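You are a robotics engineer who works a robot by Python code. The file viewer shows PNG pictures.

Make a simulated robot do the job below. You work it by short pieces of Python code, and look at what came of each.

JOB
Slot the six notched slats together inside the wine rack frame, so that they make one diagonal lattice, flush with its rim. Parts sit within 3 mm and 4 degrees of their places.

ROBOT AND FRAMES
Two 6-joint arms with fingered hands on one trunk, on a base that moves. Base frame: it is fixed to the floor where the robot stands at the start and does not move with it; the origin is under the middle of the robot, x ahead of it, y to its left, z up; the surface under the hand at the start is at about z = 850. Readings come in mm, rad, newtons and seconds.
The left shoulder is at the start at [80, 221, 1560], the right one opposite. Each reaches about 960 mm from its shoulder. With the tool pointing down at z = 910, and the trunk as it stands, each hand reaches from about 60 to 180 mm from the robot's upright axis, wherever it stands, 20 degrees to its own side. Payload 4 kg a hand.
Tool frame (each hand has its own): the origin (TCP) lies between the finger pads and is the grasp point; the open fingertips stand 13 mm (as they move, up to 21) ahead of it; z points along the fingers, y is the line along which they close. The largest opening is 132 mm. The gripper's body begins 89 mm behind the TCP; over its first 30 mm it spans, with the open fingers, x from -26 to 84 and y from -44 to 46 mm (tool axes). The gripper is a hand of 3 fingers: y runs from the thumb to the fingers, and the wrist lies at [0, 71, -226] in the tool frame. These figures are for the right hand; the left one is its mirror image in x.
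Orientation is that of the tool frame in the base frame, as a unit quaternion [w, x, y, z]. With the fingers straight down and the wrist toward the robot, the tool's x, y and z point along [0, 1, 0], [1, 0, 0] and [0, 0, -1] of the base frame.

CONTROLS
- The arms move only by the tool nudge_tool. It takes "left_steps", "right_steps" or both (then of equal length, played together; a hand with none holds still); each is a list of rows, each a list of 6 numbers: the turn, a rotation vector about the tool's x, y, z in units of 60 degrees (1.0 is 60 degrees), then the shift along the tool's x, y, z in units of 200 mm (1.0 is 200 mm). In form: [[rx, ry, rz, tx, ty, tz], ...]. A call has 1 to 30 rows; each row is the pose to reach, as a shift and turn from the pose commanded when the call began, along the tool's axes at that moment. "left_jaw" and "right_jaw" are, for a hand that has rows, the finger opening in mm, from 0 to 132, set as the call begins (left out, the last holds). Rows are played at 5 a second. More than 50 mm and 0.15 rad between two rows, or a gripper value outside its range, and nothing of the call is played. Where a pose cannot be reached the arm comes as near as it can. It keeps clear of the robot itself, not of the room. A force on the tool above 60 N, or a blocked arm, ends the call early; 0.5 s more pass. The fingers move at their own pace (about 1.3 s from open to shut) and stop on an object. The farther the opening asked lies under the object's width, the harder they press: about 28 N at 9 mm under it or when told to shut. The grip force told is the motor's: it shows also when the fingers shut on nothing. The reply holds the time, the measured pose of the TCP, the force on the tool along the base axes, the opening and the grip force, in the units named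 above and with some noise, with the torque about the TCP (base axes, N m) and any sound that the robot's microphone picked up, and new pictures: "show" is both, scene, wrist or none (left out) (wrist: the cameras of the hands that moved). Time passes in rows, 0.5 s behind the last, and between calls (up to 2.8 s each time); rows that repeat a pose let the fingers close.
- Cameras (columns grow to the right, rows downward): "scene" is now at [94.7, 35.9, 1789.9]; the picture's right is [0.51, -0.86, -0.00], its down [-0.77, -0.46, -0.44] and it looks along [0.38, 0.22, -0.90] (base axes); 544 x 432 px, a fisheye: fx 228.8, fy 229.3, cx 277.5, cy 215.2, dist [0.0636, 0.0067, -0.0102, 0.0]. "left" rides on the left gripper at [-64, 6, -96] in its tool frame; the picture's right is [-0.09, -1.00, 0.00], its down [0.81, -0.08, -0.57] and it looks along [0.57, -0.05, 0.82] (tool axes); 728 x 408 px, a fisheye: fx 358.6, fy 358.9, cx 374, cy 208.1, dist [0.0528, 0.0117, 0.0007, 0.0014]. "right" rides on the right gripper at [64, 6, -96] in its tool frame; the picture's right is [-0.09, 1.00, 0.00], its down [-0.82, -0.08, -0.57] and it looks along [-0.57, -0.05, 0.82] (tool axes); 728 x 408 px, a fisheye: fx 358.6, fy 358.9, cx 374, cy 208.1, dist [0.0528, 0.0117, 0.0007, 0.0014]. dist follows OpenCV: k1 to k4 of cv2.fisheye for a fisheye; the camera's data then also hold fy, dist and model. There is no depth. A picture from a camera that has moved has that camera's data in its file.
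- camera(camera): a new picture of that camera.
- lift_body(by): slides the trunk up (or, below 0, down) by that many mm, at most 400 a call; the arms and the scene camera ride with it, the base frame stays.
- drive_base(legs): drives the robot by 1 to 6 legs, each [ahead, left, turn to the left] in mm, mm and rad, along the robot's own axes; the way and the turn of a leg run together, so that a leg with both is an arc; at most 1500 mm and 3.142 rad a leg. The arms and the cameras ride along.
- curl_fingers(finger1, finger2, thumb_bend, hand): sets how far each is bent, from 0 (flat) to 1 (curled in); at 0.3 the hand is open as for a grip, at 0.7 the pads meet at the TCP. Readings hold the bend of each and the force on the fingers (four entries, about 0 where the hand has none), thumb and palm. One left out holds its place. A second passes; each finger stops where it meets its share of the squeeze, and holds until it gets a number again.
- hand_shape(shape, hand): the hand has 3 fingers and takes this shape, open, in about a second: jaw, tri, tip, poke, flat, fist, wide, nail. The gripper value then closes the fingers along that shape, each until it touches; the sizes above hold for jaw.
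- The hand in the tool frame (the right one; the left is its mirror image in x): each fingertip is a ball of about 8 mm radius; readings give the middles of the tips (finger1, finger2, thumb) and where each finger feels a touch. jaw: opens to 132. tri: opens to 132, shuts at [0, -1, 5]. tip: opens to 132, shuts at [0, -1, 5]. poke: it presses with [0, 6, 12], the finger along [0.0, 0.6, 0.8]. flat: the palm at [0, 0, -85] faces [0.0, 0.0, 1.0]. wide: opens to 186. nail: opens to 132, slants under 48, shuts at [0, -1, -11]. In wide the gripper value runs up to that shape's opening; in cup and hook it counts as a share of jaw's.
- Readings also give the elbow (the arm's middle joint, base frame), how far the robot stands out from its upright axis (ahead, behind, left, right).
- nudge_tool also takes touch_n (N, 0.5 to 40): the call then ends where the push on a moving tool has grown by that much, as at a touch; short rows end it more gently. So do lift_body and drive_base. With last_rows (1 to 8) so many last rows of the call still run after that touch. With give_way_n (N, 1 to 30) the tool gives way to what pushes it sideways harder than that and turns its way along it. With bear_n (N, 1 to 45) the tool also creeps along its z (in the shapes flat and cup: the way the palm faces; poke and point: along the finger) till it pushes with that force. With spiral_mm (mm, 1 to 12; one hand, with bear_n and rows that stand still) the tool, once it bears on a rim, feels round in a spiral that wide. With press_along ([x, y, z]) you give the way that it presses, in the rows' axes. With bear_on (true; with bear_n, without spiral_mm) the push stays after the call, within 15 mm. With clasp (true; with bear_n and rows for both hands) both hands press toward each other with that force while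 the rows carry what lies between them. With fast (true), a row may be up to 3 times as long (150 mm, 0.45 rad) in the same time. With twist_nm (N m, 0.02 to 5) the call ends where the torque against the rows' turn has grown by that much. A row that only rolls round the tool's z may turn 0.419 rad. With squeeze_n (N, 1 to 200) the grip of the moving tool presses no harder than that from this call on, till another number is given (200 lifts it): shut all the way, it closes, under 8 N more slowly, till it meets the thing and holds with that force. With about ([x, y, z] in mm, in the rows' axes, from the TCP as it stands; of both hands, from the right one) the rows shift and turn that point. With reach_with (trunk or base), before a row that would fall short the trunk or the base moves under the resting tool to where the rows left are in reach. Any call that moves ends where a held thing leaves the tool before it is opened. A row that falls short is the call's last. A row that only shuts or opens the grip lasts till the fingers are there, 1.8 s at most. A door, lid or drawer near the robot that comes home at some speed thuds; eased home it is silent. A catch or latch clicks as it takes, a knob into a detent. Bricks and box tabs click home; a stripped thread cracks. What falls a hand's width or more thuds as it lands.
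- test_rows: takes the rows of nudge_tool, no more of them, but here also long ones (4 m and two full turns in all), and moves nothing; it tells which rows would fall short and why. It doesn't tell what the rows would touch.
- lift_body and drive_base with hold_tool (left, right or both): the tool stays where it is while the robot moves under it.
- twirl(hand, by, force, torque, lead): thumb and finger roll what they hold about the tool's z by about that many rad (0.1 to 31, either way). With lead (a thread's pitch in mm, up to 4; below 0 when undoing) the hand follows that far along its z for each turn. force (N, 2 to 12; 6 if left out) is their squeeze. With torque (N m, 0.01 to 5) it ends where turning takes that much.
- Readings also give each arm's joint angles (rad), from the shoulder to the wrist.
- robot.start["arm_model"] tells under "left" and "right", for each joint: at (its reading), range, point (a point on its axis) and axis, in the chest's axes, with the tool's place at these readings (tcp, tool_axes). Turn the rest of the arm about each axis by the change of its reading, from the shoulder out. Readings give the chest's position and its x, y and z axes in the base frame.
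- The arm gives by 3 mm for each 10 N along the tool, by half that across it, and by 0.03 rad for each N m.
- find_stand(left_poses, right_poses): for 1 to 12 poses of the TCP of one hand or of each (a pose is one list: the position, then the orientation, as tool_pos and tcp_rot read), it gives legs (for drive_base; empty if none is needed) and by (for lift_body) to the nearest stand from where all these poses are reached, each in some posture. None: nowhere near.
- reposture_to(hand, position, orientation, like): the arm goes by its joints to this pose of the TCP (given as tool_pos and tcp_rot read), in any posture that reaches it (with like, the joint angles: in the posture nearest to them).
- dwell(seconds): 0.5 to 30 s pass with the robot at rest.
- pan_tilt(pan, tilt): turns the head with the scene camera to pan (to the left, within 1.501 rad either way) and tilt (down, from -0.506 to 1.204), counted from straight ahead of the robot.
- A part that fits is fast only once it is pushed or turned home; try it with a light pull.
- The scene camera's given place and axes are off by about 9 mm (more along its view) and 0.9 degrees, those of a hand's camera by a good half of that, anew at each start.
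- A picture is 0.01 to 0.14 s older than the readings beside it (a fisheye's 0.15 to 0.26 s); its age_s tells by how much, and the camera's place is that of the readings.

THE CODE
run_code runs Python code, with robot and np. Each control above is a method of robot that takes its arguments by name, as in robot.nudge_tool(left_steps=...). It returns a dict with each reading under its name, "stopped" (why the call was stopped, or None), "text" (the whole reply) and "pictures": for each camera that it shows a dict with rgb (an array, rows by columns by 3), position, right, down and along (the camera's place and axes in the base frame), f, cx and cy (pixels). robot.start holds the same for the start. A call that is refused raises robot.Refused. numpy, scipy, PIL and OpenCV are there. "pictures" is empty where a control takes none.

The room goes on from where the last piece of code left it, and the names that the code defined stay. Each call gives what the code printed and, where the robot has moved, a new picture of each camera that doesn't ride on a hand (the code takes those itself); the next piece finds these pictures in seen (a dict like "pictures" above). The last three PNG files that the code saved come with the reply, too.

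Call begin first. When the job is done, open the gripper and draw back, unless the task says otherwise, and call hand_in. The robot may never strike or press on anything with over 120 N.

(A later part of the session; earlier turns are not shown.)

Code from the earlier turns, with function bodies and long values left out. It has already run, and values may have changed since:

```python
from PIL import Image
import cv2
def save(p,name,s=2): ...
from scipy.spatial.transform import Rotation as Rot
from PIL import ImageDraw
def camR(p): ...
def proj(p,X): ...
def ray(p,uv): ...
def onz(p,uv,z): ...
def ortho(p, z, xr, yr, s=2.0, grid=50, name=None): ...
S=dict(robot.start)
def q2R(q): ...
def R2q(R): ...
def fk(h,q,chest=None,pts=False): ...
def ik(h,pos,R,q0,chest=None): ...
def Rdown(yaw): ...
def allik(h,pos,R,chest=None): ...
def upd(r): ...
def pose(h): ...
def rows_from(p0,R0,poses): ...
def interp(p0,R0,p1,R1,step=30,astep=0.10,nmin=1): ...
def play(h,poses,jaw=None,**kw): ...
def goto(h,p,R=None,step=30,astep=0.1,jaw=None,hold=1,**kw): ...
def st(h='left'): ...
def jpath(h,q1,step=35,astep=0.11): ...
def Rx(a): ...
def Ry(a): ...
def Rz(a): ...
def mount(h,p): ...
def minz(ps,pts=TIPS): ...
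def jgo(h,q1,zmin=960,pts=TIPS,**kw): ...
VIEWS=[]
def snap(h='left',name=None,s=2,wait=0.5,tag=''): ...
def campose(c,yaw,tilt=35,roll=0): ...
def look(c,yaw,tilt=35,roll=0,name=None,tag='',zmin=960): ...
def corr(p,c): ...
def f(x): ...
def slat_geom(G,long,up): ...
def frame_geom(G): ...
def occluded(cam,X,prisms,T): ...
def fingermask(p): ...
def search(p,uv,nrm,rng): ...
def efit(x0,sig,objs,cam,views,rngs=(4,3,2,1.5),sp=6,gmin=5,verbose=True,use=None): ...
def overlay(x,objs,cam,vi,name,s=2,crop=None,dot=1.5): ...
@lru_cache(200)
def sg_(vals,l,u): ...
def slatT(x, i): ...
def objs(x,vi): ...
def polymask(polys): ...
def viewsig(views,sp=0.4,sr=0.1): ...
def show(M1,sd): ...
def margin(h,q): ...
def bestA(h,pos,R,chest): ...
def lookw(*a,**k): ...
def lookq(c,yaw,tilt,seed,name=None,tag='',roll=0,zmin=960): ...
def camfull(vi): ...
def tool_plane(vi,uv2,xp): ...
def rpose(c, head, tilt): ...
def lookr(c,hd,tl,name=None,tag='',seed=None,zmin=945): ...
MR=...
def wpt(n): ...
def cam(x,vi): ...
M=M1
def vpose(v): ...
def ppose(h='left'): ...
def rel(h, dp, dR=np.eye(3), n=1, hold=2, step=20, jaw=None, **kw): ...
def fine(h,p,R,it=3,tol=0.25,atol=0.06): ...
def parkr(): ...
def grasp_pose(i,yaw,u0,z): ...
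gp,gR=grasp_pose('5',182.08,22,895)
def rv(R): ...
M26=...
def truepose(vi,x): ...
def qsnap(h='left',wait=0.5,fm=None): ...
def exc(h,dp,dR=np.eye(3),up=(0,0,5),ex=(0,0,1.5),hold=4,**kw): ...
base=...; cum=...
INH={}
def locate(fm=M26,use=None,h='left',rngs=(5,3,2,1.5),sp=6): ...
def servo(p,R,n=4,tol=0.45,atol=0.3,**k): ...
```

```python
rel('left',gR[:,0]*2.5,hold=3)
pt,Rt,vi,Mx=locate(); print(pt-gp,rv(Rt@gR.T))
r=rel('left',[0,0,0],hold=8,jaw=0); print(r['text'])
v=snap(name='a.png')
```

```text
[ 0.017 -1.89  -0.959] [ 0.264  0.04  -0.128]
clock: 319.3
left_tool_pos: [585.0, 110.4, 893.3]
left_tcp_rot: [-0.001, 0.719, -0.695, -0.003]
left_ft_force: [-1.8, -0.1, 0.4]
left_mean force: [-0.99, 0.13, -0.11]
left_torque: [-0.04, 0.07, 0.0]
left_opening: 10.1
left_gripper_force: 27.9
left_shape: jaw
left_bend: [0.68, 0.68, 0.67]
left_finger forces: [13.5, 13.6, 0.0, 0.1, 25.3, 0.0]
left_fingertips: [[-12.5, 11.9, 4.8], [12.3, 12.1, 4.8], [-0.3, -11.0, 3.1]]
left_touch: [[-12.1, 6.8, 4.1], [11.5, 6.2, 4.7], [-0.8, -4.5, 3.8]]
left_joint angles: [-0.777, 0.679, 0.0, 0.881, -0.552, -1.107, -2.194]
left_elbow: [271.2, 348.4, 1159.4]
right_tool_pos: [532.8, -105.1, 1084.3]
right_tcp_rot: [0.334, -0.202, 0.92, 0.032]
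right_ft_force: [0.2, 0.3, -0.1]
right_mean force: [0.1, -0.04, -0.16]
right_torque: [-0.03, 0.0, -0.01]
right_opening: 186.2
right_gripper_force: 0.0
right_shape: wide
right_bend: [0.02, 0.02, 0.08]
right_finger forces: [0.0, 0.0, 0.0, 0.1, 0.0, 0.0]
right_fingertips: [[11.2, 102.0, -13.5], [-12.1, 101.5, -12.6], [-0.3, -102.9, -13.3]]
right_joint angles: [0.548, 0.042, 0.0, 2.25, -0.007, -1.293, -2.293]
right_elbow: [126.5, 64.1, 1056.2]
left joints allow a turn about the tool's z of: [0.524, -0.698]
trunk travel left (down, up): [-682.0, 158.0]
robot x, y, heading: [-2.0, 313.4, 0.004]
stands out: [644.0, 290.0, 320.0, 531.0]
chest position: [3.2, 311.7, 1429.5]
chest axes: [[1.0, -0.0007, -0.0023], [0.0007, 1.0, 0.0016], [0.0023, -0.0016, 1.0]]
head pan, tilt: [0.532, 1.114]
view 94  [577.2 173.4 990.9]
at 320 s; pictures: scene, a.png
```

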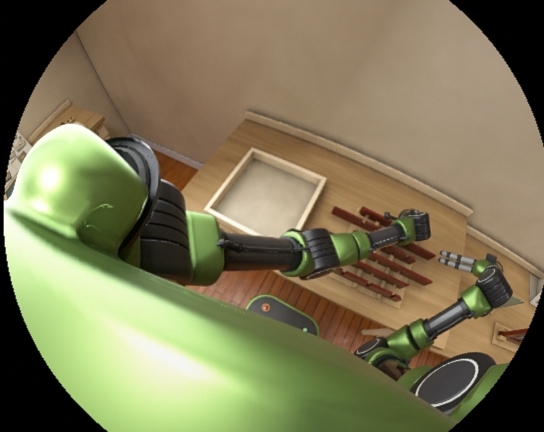

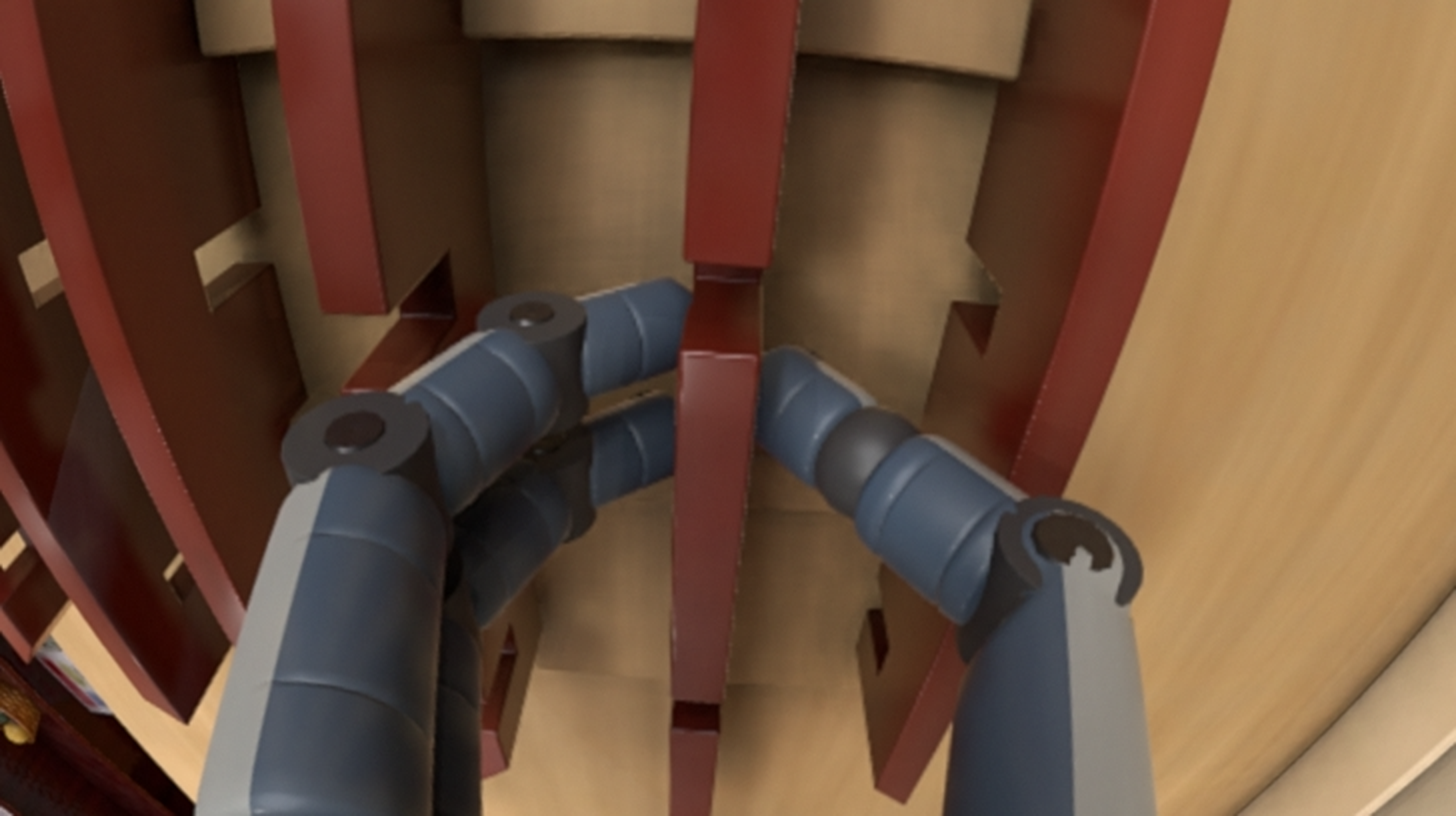

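```python
MG=polymask([[(195,816),(280,450),(335,385),(470,310),(530,283),(670,270),(686,290),(676,400),(672,480),(590,520),(485,630),(490,816)],[(940,816),(955,630),(850,520),(756,440),(762,350),(800,335),(1050,490),(1150,550),(1165,816)]])
def setpose(i,R,t,x=None):
    x=M if x is None else x
    a=Rot.from_matrix(R).as_euler('ZXY',degrees=True)
    x[i+'yaw']=a[0]+90; x[i+'lean']=a[1]; x[i+'pitch']=a[2]; x[i+'x'],x[i+'y'],x[i+'z']=t[0],t[1],t[2]-x['dz']
def set_inh(i,tp,tR,x=None):
    R,t=slatT(M if x is None else x,i); INH[i]=(tR.T@R,tR.T@(t-tp))
def from_inh(i,tp,tR): setpose(i,tR@INH[i][0],tp+tR@INH[i][1])
def inh_str(i):
    R,t=INH[i]; R0=np.round(R); return 'in hand t=%s rot(tool xyz)=%s'%(np.round(t,2),np.round(rv(R@R0.T),2))
def ssig(i,p=1.5,a=1.0): return {i+'x':p,i+'y':p,i+'z':p,i+'yaw':a,i+'lean':a,i+'pitch':a}
set_inh('5',pt,Rt); print(inh_str('5'))
def fit_inh(i,name=None,p=1.0,a=1.0):
    vi=qsnap(fm=MG); tp,tR=vpose(VIEWS[vi]); from_inh(i,tp,tR)
    Mx,sd,_=efit(M,ssig(i,p,a),objs,cam,[vi],rngs=(8,5,3,2,1.5),use=lambda n,v:n==i,sp=3)
    set_inh(i,tp,tR,Mx); from_inh(i,tp,tR); print(inh_str(i),np.round(list(sd.values()),2))
    if name: overlay(Mx,objs,cam,vi,name)
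    return vi
r=rel('left',[0,0,16],step=4,touch_n=10); st(); fit_inh('5')
r=rel('left',[0,0,70],step=12,touch_n=6); st(); fit_inh('5','a.png')
upd(robot.dwell(seconds=3)); print(S['left_mean force']); fit_inh('5')
```

```text
in hand t=[-23.95   0.01 -12.5 ] rot(tool xyz)=[-0.09  0.27 -0.12]
left t=321 pos [587.2 110.3 911.5] yaw -178.06 z [-0.     0.003 -1.   ] F [-0.4, 0.0, -1.0] T [-0.05, -0.02, 0.01] open 10.1 grip 28.1 q [-0.78  0.67  0.    0.94 -0.54 -1.15 -2.22]
n 213 median|r| 0.22 frac>1: 0.06
in hand t=[-24.59   0.71 -13.55] rot(tool xyz)=[ 1.1   1.34 -0.36] [0.04 0.22 0.46 0.04 0.49 0.22]
STOPPED: stopped in row 5 (left hand): the held thing left the tool; the commanded pose is now the measured one
left t=325 pos [586.1 109.2 960.1] yaw -178.06 z [-0.     0.006 -1.   ] F [-0.5, 1.0, 0.0] T [-0.01, -0.04, 0.0] open 0.1 grip 21.2 q [-0.78  0.67  0.    1.08 -0.51 -1.28 -2.3 ]
n 59 median|r| 0.38 frac>1: 0.02
in hand t=[-25.48  -0.29 -12.73] rot(tool xyz)=[ 1.23  0.16 -0.07] [0.12 0.64 0.84 0.16 0.61 0.45]
[-0.01, 0.07, 0.02]
n 60 median|r| 0.33 frac>1: 0.00
in hand t=[-25.75  -0.52 -12.62] rot(tool xyz)=[ 1.5   0.31 -0.13] [0.12 0.54 0.82 0.17 0.58 0.41]
at 329 s; pictures: scene, a.png
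```

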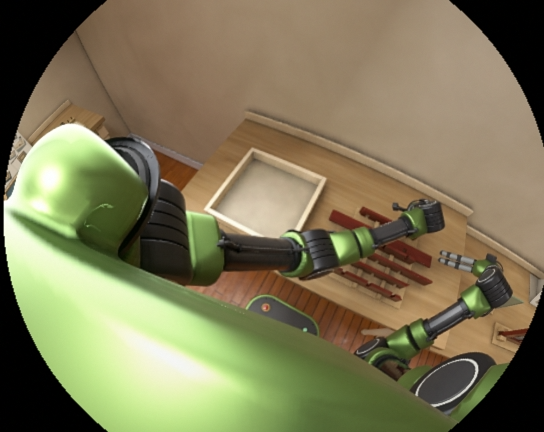

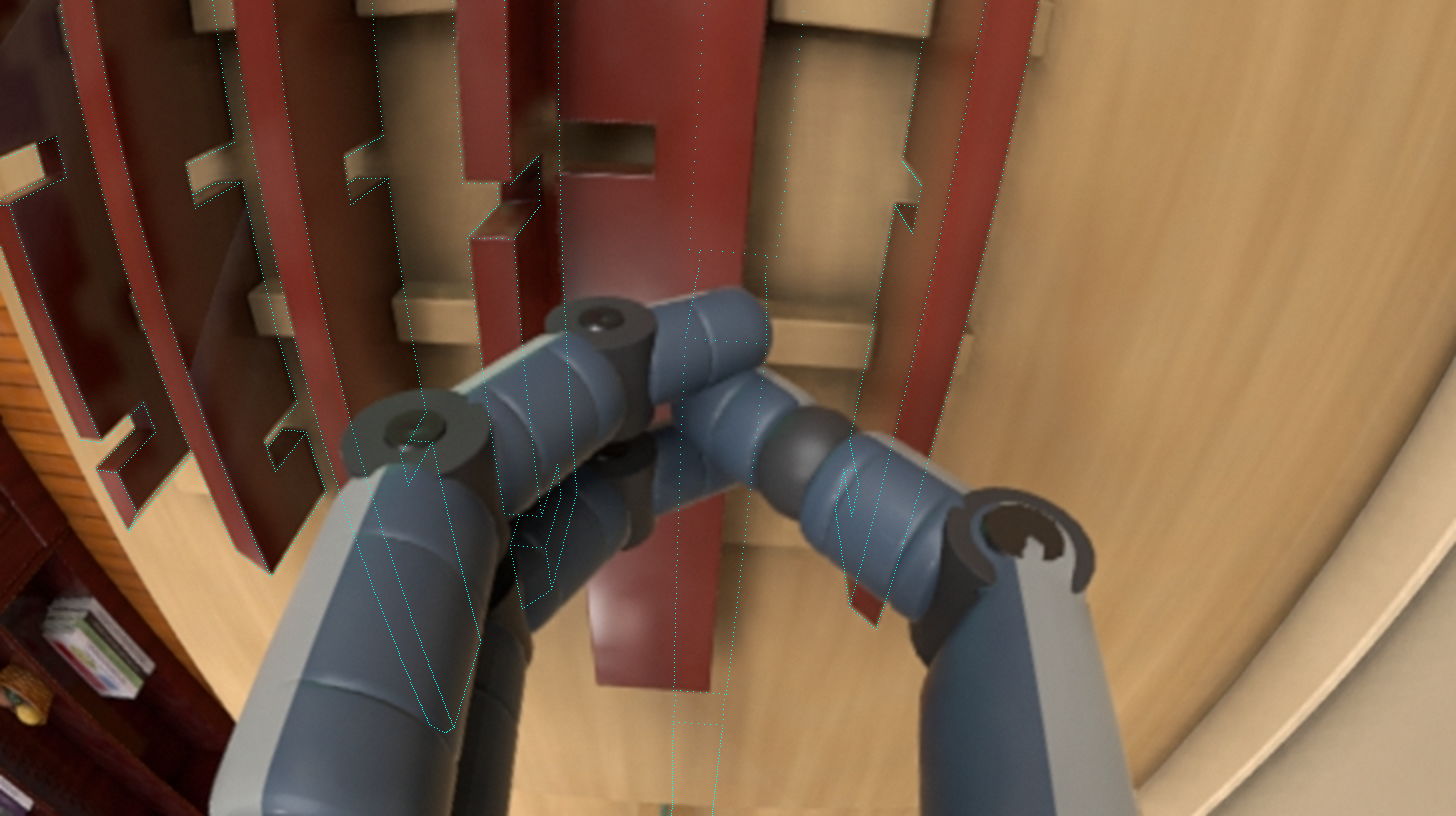

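```python
print(r['text'])
INH.clear()
rel('left',[0,0,50],jaw=132)
upd(robot.hand_shape(shape='wide',hand='left'))
lookq((560,300,1150),182,0,S['left_joint angles'],tag='slat',name='a.png')
lookq((560,200,1130),182,15,S['left_joint angles'],tag='slat',name='b.png')
```

```text
clock: 324.7
left_tool_pos: [586.1, 109.2, 960.1]
left_tcp_rot: [-0.002, 0.719, -0.695, -0.002]
left_ft_force: [-0.5, 1.0, 0.0]
left_torque: [-0.01, -0.04, 0.0]
left_opening: 0.1
left_gripper_force: 21.2
left_shape: jaw
left_bend: [0.71, 0.71, 0.7]
left_finger forces: [0.1, 0.0, 0.0, 0.0, 0.1, 0.0]
left_fingertips: [[-11.7, 5.7, 5.0], [12.5, 5.5, 4.5], [-0.1, -6.1, 3.6]]
left_joint angles: [-0.778, 0.674, 0.0, 1.084, -0.513, -1.276, -2.3]
left_elbow: [266.7, 347.1, 1158.9]
right_tool_pos: [532.6, -105.8, 1082.8]
right_tcp_rot: [0.334, -0.202, 0.92, 0.032]
right_ft_force: [-0.6, 0.6, 0.4]
right_torque: [0.01, 0.01, -0.01]
right_opening: 186.2
right_gripper_force: 0.1
right_shape: wide
right_bend: [0.02, 0.02, 0.08]
right_finger forces: [0.0, 0.1, 0.0, 0.0, 0.1, 0.0]
right_fingertips: [[11.2, 102.0, -13.5], [-12.1, 101.5, -12.6], [-0.3, -102.9, -13.3]]
right_joint angles: [0.548, 0.042, 0.0, 2.248, -0.007, -1.293, -2.293]
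right_elbow: [127.7, 64.6, 1057.3]
left joints allow a turn about the tool's z of: [0.524, -1.047]
trunk travel left (down, up): [-683.0, 157.0]
robot x, y, heading: [-2.0, 313.4, 0.004]
stands out: [639.0, 290.0, 320.0, 531.0]
chest position: [3.3, 311.6, 1429.5]
chest axes: [[1.0, -0.0007, -0.0023], [0.0007, 1.0, 0.0016], [0.0023, -0.0016, 1.0]]
head pan, tilt: [0.532, 1.114]
stopped in row 5 (left hand): the held thing left the tool; the commanded pose is now the measured one
view 98 slat [ 567.5  299.6 1147.8]
view 99 slat [ 568.4  201.6 1127.1]
at 336 s; pictures: scene, a.png, b.png
```

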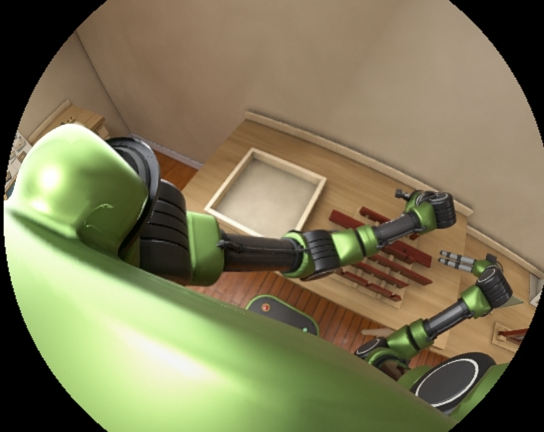

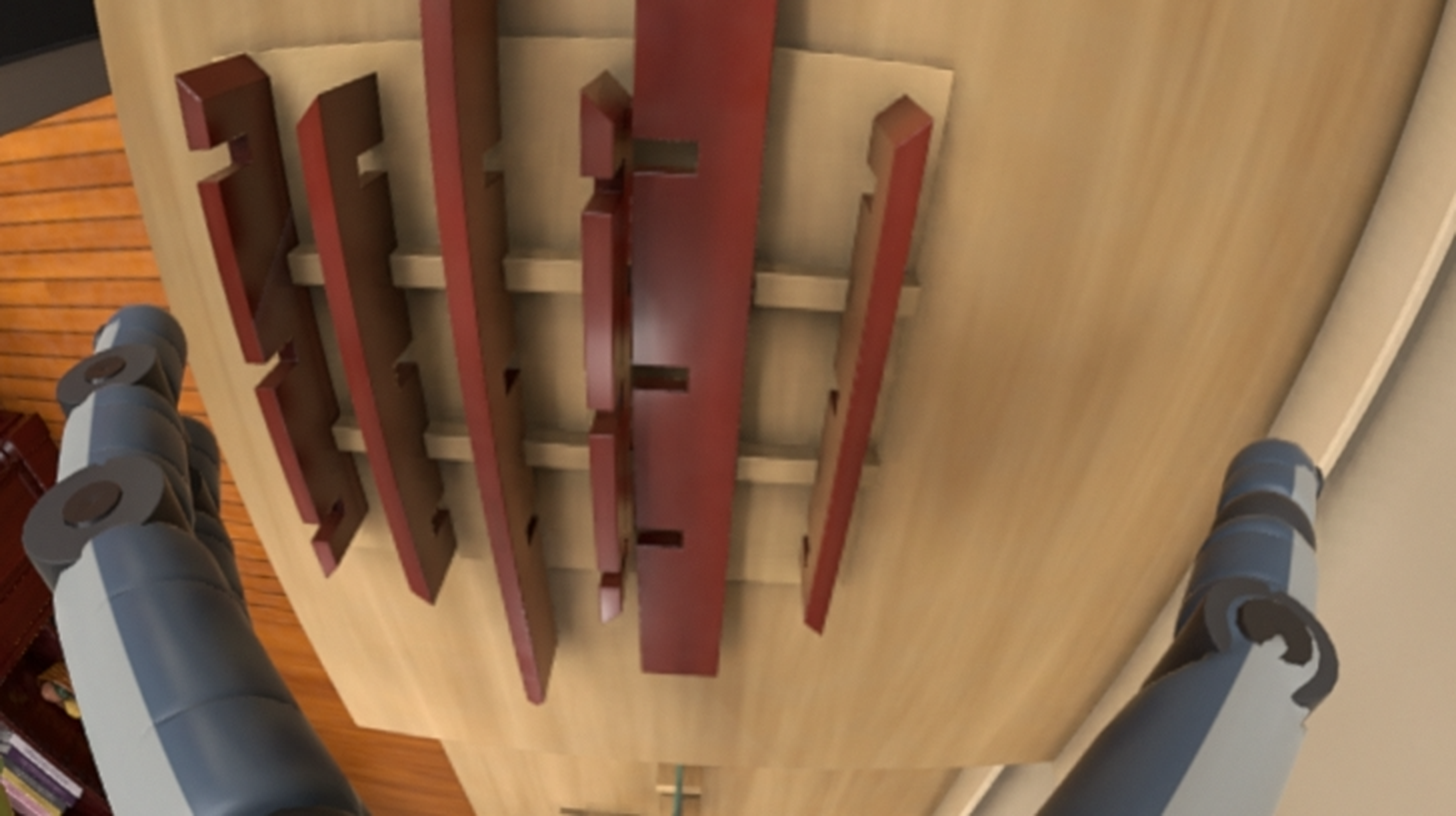

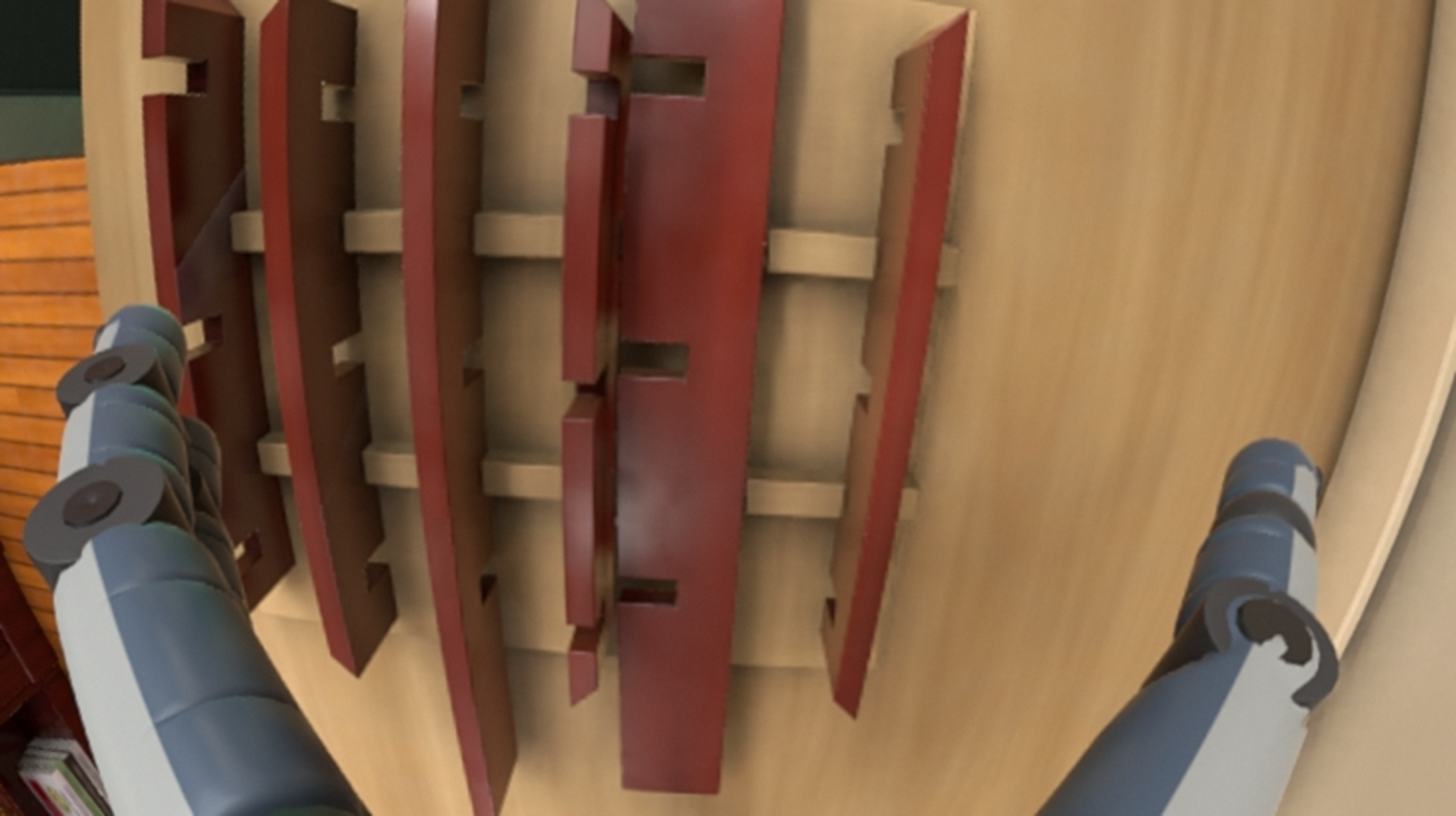

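```python
def tri(obs):
    A=0;b=0
    for vi,uv in obs:
        p=camfull(vi); d=ray(p,np.array(uv)/2-.25); Pm=np.eye(3)-np.outer(d,d); A=A+Pm; b=b+Pm@p['position']
    X=np.linalg.solve(A,b); return X,[np.round(proj(camfull(vi),X)-(np.array(uv)/2-.25),1) for vi,uv in obs]
# rail corners next to slot 5, far side
print(tri([(17,(797,112)),(92,(700,-0))][:1]+[(5,(641,235))]))
for uv in [(612,31),(653,32)]: print(onz(camfull(6),np.array(uv)/2-.25,868))
# flat slat
def flatfit(i,vs,init,rngs=(10,6,4,2,1.5),name=None):
    setpose(i,*init)
    sig=ssig(i,3,2); sig.update(viewsig(vs,.6,.06))
    for j in '123456':
        if j!=i: sig.update({j+'x':.5,j+'y':.5,j+'lean':.7,j+'yaw':.2})
    Mx,sd,_=efit(M,sig,objs,cam,vs,rngs=rngs); show(Mx,sd)
    if name: overlay(Mx,objs,cam,vs[-1],name)
    return Mx
def slatT(x,i):
    return Rz(x[i+'yaw']-90)@Rx(x[i+'lean'])@Ry(x[i+'pitch'])@Rx(FLAT.get(i,0)),np.array([x[i+'x'],x[i+'y'],x[i+'z']+x['dz']])
def setpose(i,R,t,x=None):
    x=M if x is None else x
    a=Rot.from_matrix(R@Rx(-FLAT.get(i,0))).as_euler('ZXY',degrees=True)
    x[i+'yaw']=a[0]+90; x[i+'lean']=a[1]; x[i+'pitch']=a[2]; x[i+'x'],x[i+'y'],x[i+'z']=t[0],t[1],t[2]-x['dz']
FLAT={'5':90}
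R5=Rz(2.1-90)@Rx(90); print(R5)
Mx=flatfit('5',[98,99],(R5,np.array([536,131.5,876.])),name='a.png')
```

```text
(array([580.394, 170.7  , 830.576]), [array([4.2, 2.7]), array([-1.8,  3.2])])
[575.093 181.39  868.   ]
[575.982 164.779 868.   ]
[[ 0.037  0.    -0.999]
 [-0.999  0.    -0.037]
 [ 0.     1.     0.   ]]
n 1674 median|r| 0.17 frac>1: 0.01
{'5x': (539.777, 0.248), '5y': (130.273, 0.312), '5z': (876.861, 0.622), '5yaw': (2.416, 0.063), '5lean': (-0.02, 1.159), '5pitch': (-0.054, 0.166), '1x': (364.54, 0.258), '1y': (126.965, 0.265), '1lean': (-0.092, 0.223), '1yaw': (182.086, 0.076), '2x': (418.822, 0.228), '2y': (116.587, 0.275), '2lean': (0.3, 0.192), '2yaw': (2.121, 0.062), '3x': (473.866, 0.215), '3y': (118.483, 0.334), '3lean': (0.498, 0.2), '3yaw': (2.12, 0.052), '4x': (529.29, 0.211), '4y': (120.66, 0.252), '4lean': (-0.458, 0.263), '4yaw': (181.795, 0.061), '6x': (639.06, 0.24), '6y': (124.884, 0.294), '6lean': (-0.162, 0.178), '6yaw': (2.097, 0.056)}
98 [-0.947  0.32  -0.334] [0.026 0.059 0.027]
99 [-1.207  0.652 -0.624] [0.026 0.064 0.021]
at 336 s; pictures: a.png
```

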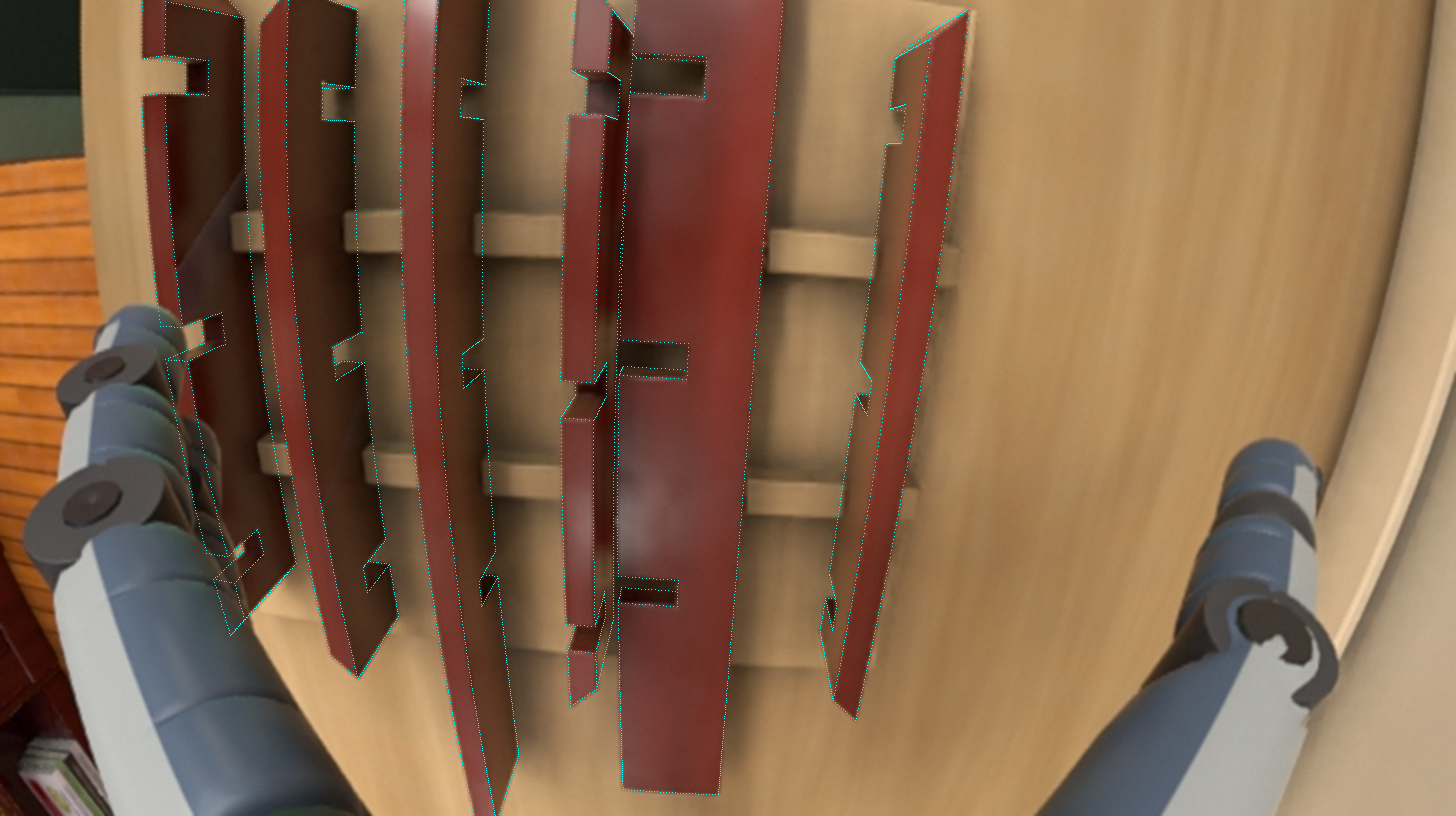

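```python
for k in Mx:
    if k[0]=='5' or k[0]=='v': M[k]=Mx[k]
upd(robot.hand_shape(shape='jaw',hand='left'))
goto('left',(600,130,1090),Rdown(182.1),jaw=12)
upd(robot.lift_body(by=-60)); st(); st('right')
p,R=rpose((600,-90,1045),90,55); print(p,[np.round(q,2) for q in allik('right',p,R)])
```

```text
left t=340 pos [ 600.1  131.2 1029.4] yaw -178.06 z [-0.     0.006 -1.   ] F [-0.4, -0.1, -0.2] T [0.02, 0.04, 0.01] open 12.5 grip 0.0 q [-0.74  0.76  0.    1.32 -0.47 -1.54 -2.48]
right t=340 pos [ 533.2 -105.5 1023.5] yaw 113.22 z [ 0.602  0.194 -0.775] F [0.3, 0.1, -0.1] T [0.0, 0.02, 0.03] open 186.2 grip 0.1 q [ 0.55  0.04  0.    2.25 -0.01 -1.3  -2.29]
[ 606.      25.347 1042.362] [array([ 0.5 ,  0.45,  0.  ,  1.59, -2.11,  1.54,  0.13])]
at 340 s; pictures: scene
```

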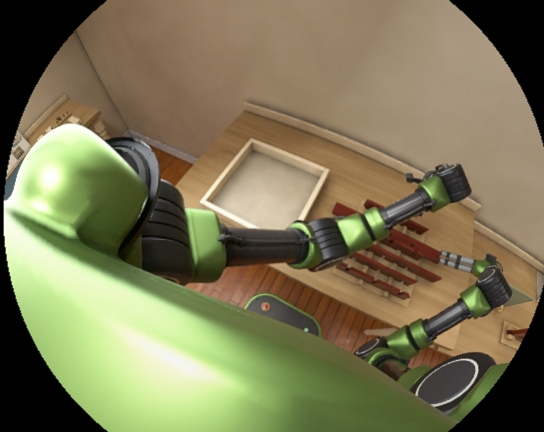

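```python
v=lookr((590,-80,1060),78,48,tag='hand',seed=[0.4,0.4,0,1.7,0.9,-1.5,-2.8]); st('right')
def rshot(box=None,s=3):
    p=robot.camera(camera='right')['pictures']['right']; im=Image.fromarray(np.asarray(p['rgb']).astype(np.uint8))
    if box: im=im.crop(box)
    return im.resize((im.width*s,im.height*s),Image.LANCZOS).rotate(180)
rshot(s=2).save('a.png')
print(proj(camfull(len(VIEWS)-1),pose('left')[0]))
```

```text
view 100 hand [ 593.6  -77.4 1057.6]
right t=344 pos [ 622.1   32.4 1041.3] yaw 167.71 z [ 0.155  0.728 -0.667] F [-0.9, -0.2, 0.0] T [-0.03, 0.03, 0.03] open 186.2 grip 0.1 q [ 0.44  0.38  0.    1.77  0.78 -1.44 -2.85]
[453.81  189.986]
at 344 s; pictures: scene, a.png
```

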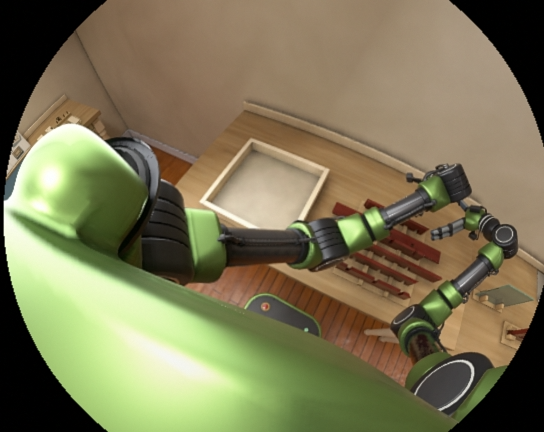

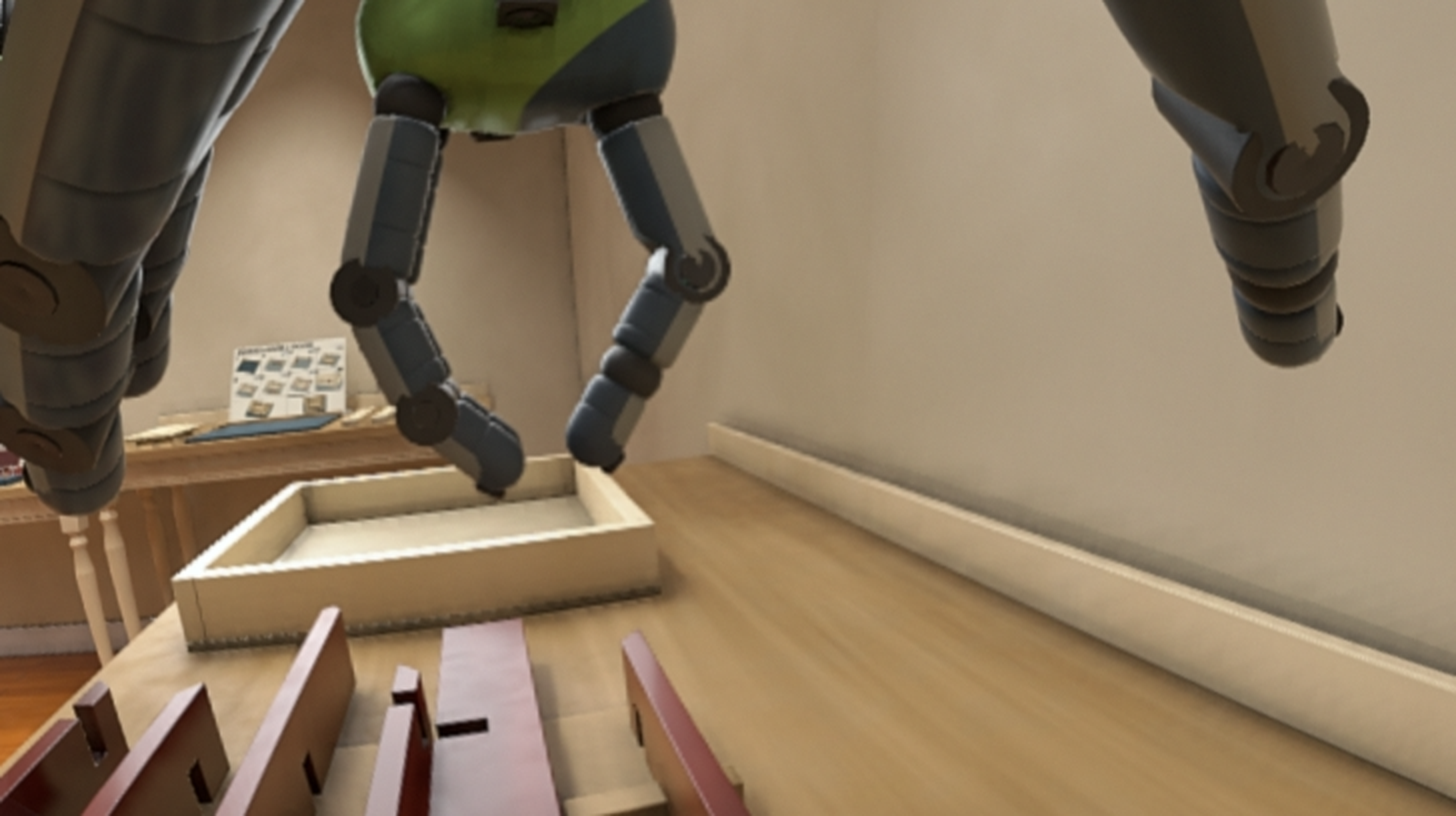

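```python
def sideview(label='',xp=6,s=3,yr=(-85,85),zr=(-105,35),vi=None):
    if vi is None: vi=qsnap('right',wait=0.5,fm=MR)
    p=cam(M,vi); tp,tR=pose('left')
    ys=np.arange(yr[1],yr[0],-1/s); zs=np.arange(zr[0],zr[1],1/s); Z,Y=np.meshgrid(zs,ys,indexing='ij')
    uv=proj(p,tp+np.stack([np.full_like(Y,xp),Y,Z],-1)@tR.T).astype(np.float32)
    im=Image.fromarray(cv2.remap(VIEWS[vi]['rgb'],uv[...,0],uv[...,1],cv2.INTER_CUBIC)); d=ImageDraw.Draw(im)
    for y in range(-80,81,20):
        for z in range(-100,80,20): u,v=(yr[1]-y)*s,(z-zr[0])*s; d.ellipse([u-1,v-1,u+1,v+1],fill=(0,255,255) if y or z else (255,0,0))
    for t in S['left_fingertips']: u,v=(yr[1]-t[1])*s,(t[2]-zr[0])*s; d.ellipse([u-2,v-2,u+2,v+2],fill=(255,255,0))
    d.text((4,4),label,fill=(255,255,0)); return im
def sheet(ims,name,cols=3):
    w,h=ims[0].size; o=Image.new('RGB',(w*cols,h*((len(ims)+cols-1)//cols)))
    for k,im in enumerate(ims): o.paste(im,((k%cols)*w,(k//cols)*h))
    o.save(name)
ims=[sideview('jaw12')]
for sh in ('tri','tip','nail'):
    upd(robot.hand_shape(shape=sh,hand='left')); rel('left',[0,0,0],hold=8,jaw=12); ims.append(sideview(sh+'12')); print(sh,S['left_fingertips'],S['left_bend'],S['left_opening'])
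for sh in ('flat','poke'):
    upd(robot.hand_shape(shape=sh,hand='left')); ims.append(sideview(sh)); print(sh,S['left_fingertips'],S['left_bend'],S['left_opening'])
sheet(ims,'a.png')
upd(robot.hand_shape(shape='jaw',hand='left'))
ims=[]
for f,t in [(0,0),(0.15,0.85),(0.3,1.0),(0.5,0.8),(0.85,0.3),(1.0,0.15)]:
    upd(robot.curl_fingers(finger1=min(f,.3),finger2=min(f,.3),thumb_bend=min(t,.3),hand='left'))
    upd(robot.curl_fingers(finger1=f,finger2=f,thumb_bend=t,hand='left')); ims.append(sideview('f%.2f t%.2f'%(f,t))); print(f,t,S['left_fingertips'],S['left_bend'],S['left_opening'])
sheet(ims,'b.png')
```

```text
tri [[-12.0, 14.1, 5.4], [12.1, 13.3, 5.4], [-0.1, -14.6, 3.5]] [0.66, 0.66, 0.66] 11.5
tip [[-11.4, 13.0, 5.4], [12.2, 13.9, 5.5], [-0.1, -15.6, 4.3]] [0.67, 0.67, 0.66] 13.0
nail [[-11.6, 14.1, -11.3], [13.0, 13.7, -11.5], [-0.1, -15.7, -12.1]] [0.72, 0.72, 0.53] 11.8
flat [[-12.2, 23.6, 15.9], [12.4, 22.3, 16.3], [-0.4, 24.5, -0.9]] [0.56, 0.57, 0.0] 0.1
poke [[-12.4, 10.2, -23.9], [12.1, 11.8, -24.2], [0.4, 29.2, -14.6]] [0.77, 0.76, 0.74] 0.1
0 0 [[-12.2, 100.9, -11.2], [12.1, 103.6, -12.9], [-0.4, -104.4, -15.6]] [0.02, 0.0, 0.03] 190.4
0.15 0.85 [[-11.6, 91.9, -4.2], [11.9, 89.7, -2.7], [-0.5, 11.7, -7.9]] [0.1, 0.15, 0.85] 66.9
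0.3 1.0 [[-11.6, 83.1, 2.3], [12.3, 74.7, 4.4], [-0.4, 27.1, -25.6]] [0.2, 0.3, 1.0] 48.2
0.5 0.8 [[-11.5, 51.6, 7.8], [11.8, 42.7, 6.2], [-0.6, 4.8, -4.0]] [0.43, 0.49, 0.8] 34.9
0.85 0.3 [[-12.2, -12.4, -13.1], [12.1, -12.1, -13.1], [0.5, -74.7, 3.8]] [0.83, 0.83, 0.3] 50.9
1.0 0.15 [[-12.1, -22.1, -26.8], [12.3, -22.3, -25.7], [-0.5, -90.6, -3.3]] [0.92, 0.91, 0.16] 58.3
at 383 s; pictures: scene, a.png, b.png
```

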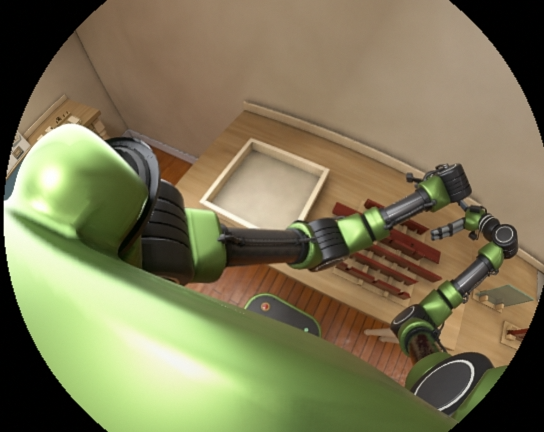

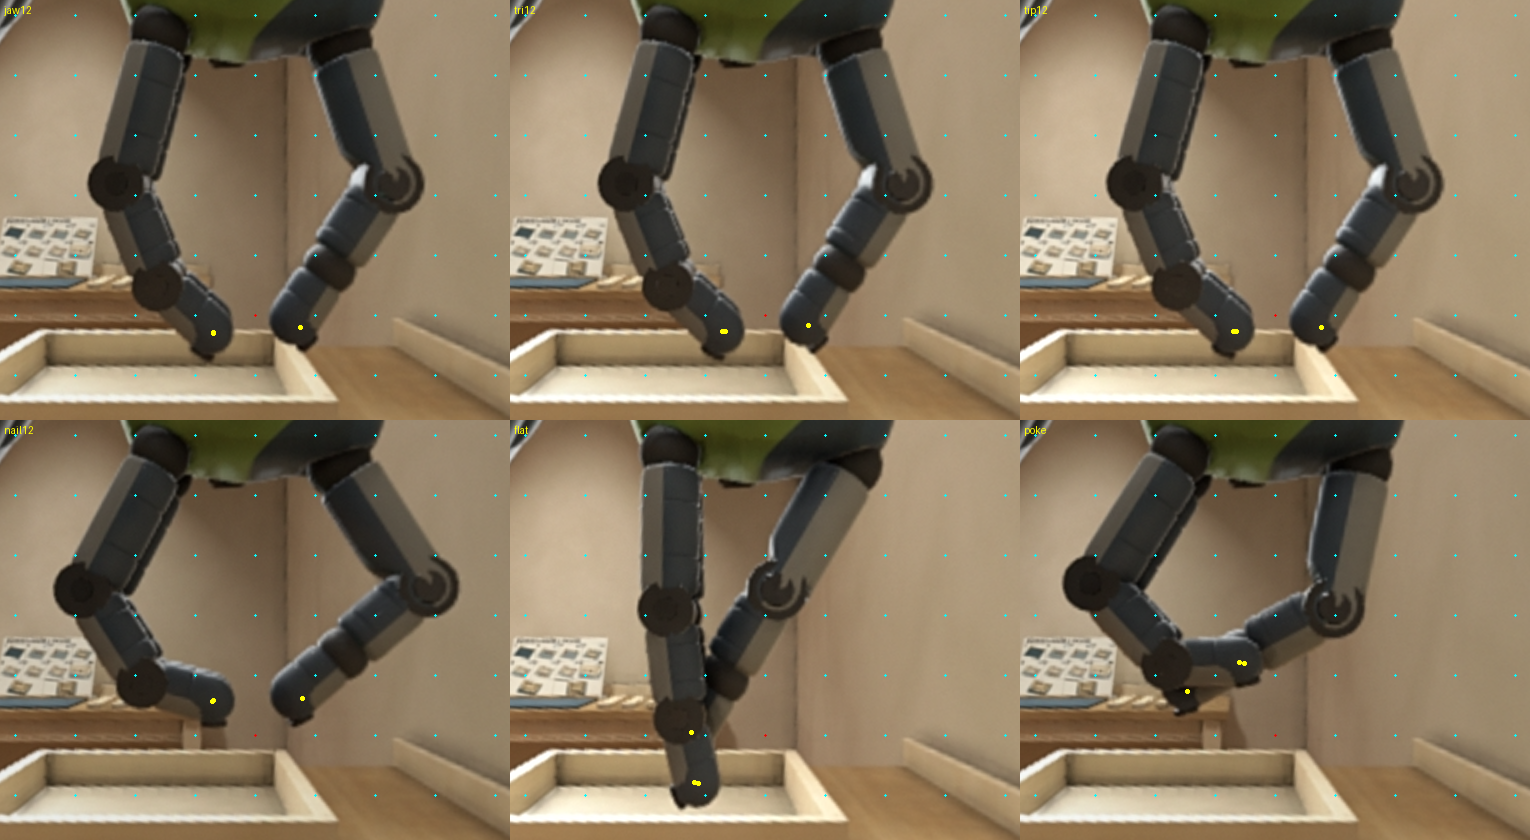

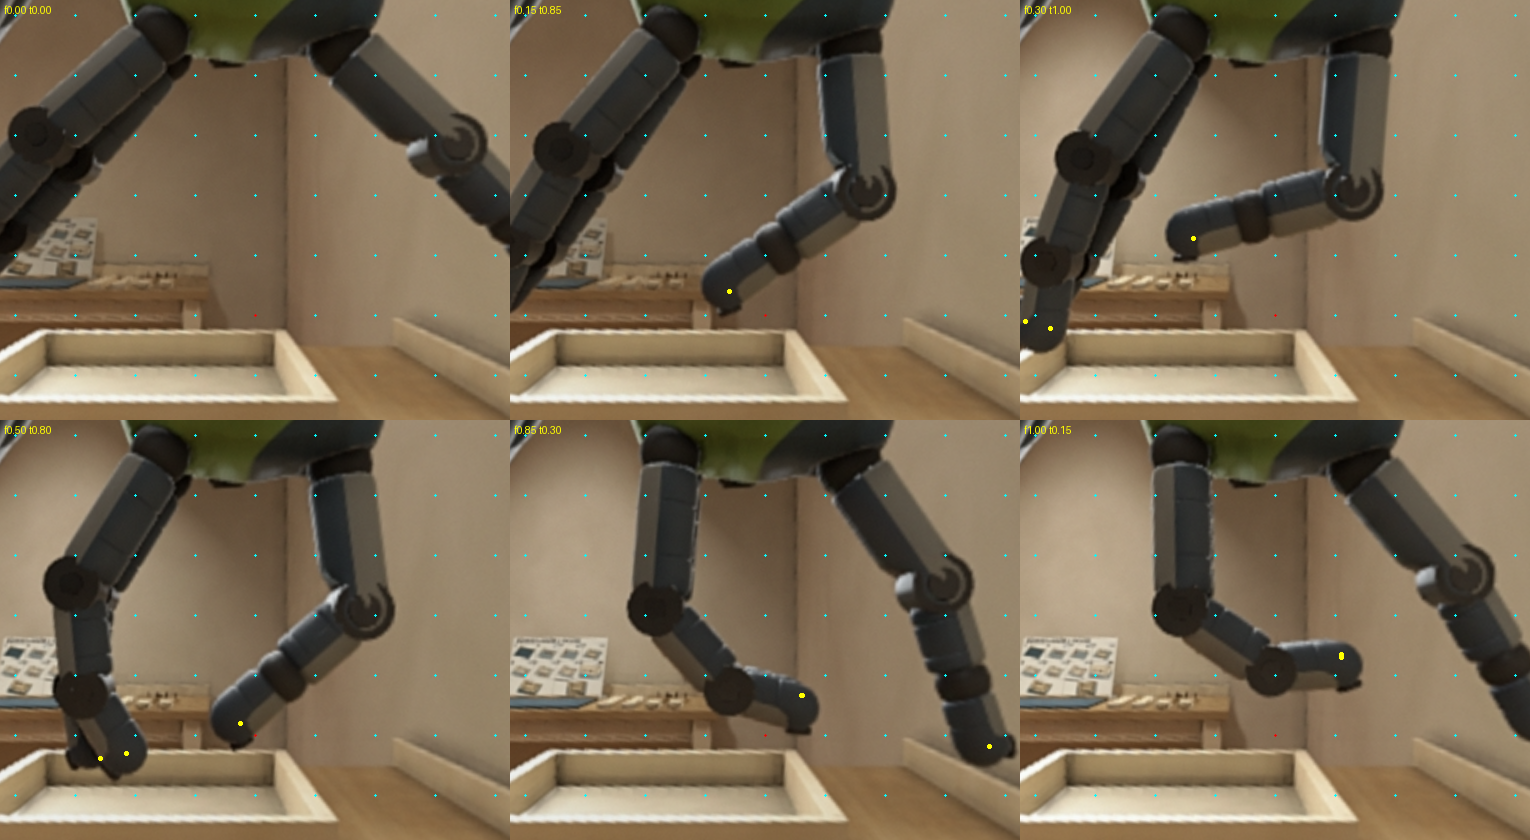

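```python
ims=[]
def rep(l): ims.append(sideview(l)); print(l,S['left_shape'],S['left_fingertips'],S['left_bend'],S['left_opening'],S['left_finger forces'])
upd(robot.hand_shape(shape='jaw',hand='left'))
r=upd(robot.hand_shape(shape='flat',hand='left')); rep('flat')
for j in (132,60):
    try: rel('left',[0,0,0],hold=8,jaw=j); rep('flat j%d'%j)
    except Exception as e: print(e)
r=upd(robot.hand_shape(shape='flat',hand='left'))
for t in (0.6,0.72,0.8):
    r=upd(robot.curl_fingers(thumb_bend=t,hand='left')); rep('flat t%.2f'%t)
print(r['text'])
sheet(ims,'a.png')
```

```text
flat flat [[-12.0, 22.8, 16.2], [12.6, 23.2, 15.7], [-0.3, 19.3, 2.5]] [0.57, 0.55, 0.0] 0.1 [0.0, 0.0, 0.1, 0.1, 0.0, 0.0]
flat j132 flat [[-12.0, 22.8, 16.2], [12.6, 23.2, 15.7], [-0.3, 19.3, 2.5]] [0.57, 0.55, 0.0] 0.1 [0.0, 0.0, 0.0, 0.1, 0.1, 0.1]
flat j60 flat [[-12.0, 22.8, 16.2], [12.6, 23.2, 15.7], [-0.3, 19.3, 2.5]] [0.57, 0.55, 0.0] 0.1 [0.1, 0.0, 0.1, 0.0, 0.0, 0.0]
flat t0.60 fingers [[-12.1, 13.8, 14.0], [12.1, 13.2, 15.4], [0.0, -25.1, 4.5]] [0.62, 0.62, 0.6] 27.5 [0.0, 0.0, 0.0, 0.0, 0.1, 0.1]
flat t0.72 fingers [[-12.1, 13.8, 14.0], [12.1, 13.2, 15.4], [-0.6, -6.1, 3.4]] [0.62, 0.62, 0.72] 11.1 [0.0, 0.1, 0.0, 0.0, 0.1, 0.0]
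flat t0.80 fingers [[-12.1, 13.8, 14.0], [12.1, 13.2, 15.4], [0.0, 4.7, -2.4]] [0.62, 0.62, 0.8] 8.2 [0.0, 0.0, 0.0, 0.0, 0.1, 0.0]
clock: 400.3
left_tool_pos: [600.2, 130.1, 1027.0]
left_tcp_rot: [-0.002, 0.719, -0.695, -0.002]
left_ft_force: [0.2, 0.5, 0.5]
left_mean force: [0.26, -0.23, 0.04]
left_torque: [0.02, -0.01, 0.0]
left_opening: 8.2
left_gripper_force: 0.1
left_shape: fingers
left_bend: [0.62, 0.62, 0.8]
left_finger forces: [0.0, 0.1, 0.0, 0.0, 0.1, 0.1]
left_fingertips: [[-12.1, 13.8, 14.0], [12.1, 13.2, 15.4], [0.0, 4.7, -2.4]]
left_joint angles: [-0.74, 0.756, 0.0, 1.319, -0.473, -1.539, -2.484]
left_elbow: [292.1, 342.3, 1123.3]
right_tool_pos: [622.1, 32.4, 1041.3]
right_tcp_rot: [0.316, -0.572, 0.712, 0.258]
right_ft_force: [0.1, 0.2, -0.1]
right_mean force: [0.08, -0.01, 0.11]
right_torque: [0.02, 0.03, -0.03]
right_opening: 186.2
right_gripper_force: 0.1
right_shape: wide
right_bend: [0.02, 0.02, 0.08]
right_finger forces: [0.0, 0.1, 0.0, 0.0, 0.0, 0.0]
right_fingertips: [[11.2, 102.0, -13.5], [-12.1, 101.5, -12.6], [-0.3, -102.9, -13.3]]
right_joint angles: [0.442, 0.384, 0.0, 1.772, 0.785, -1.44, -2.85]
right_elbow: [239.6, 16.7, 1038.1]
trunk travel left (down, up): [-623.0, 217.0]
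robot x, y, heading: [-2.0, 313.4, 0.004]
stands out: [736.0, 290.0, 320.0, 493.0]
chest position: [4.5, 310.6, 1370.2]
chest axes: [[1.0, -0.0007, -0.0029], [0.0007, 1.0, 0.0016], [0.0029, -0.0016, 1.0]]
head pan, tilt: [0.532, 1.114]
at 401 s; pictures: scene, a.png
```

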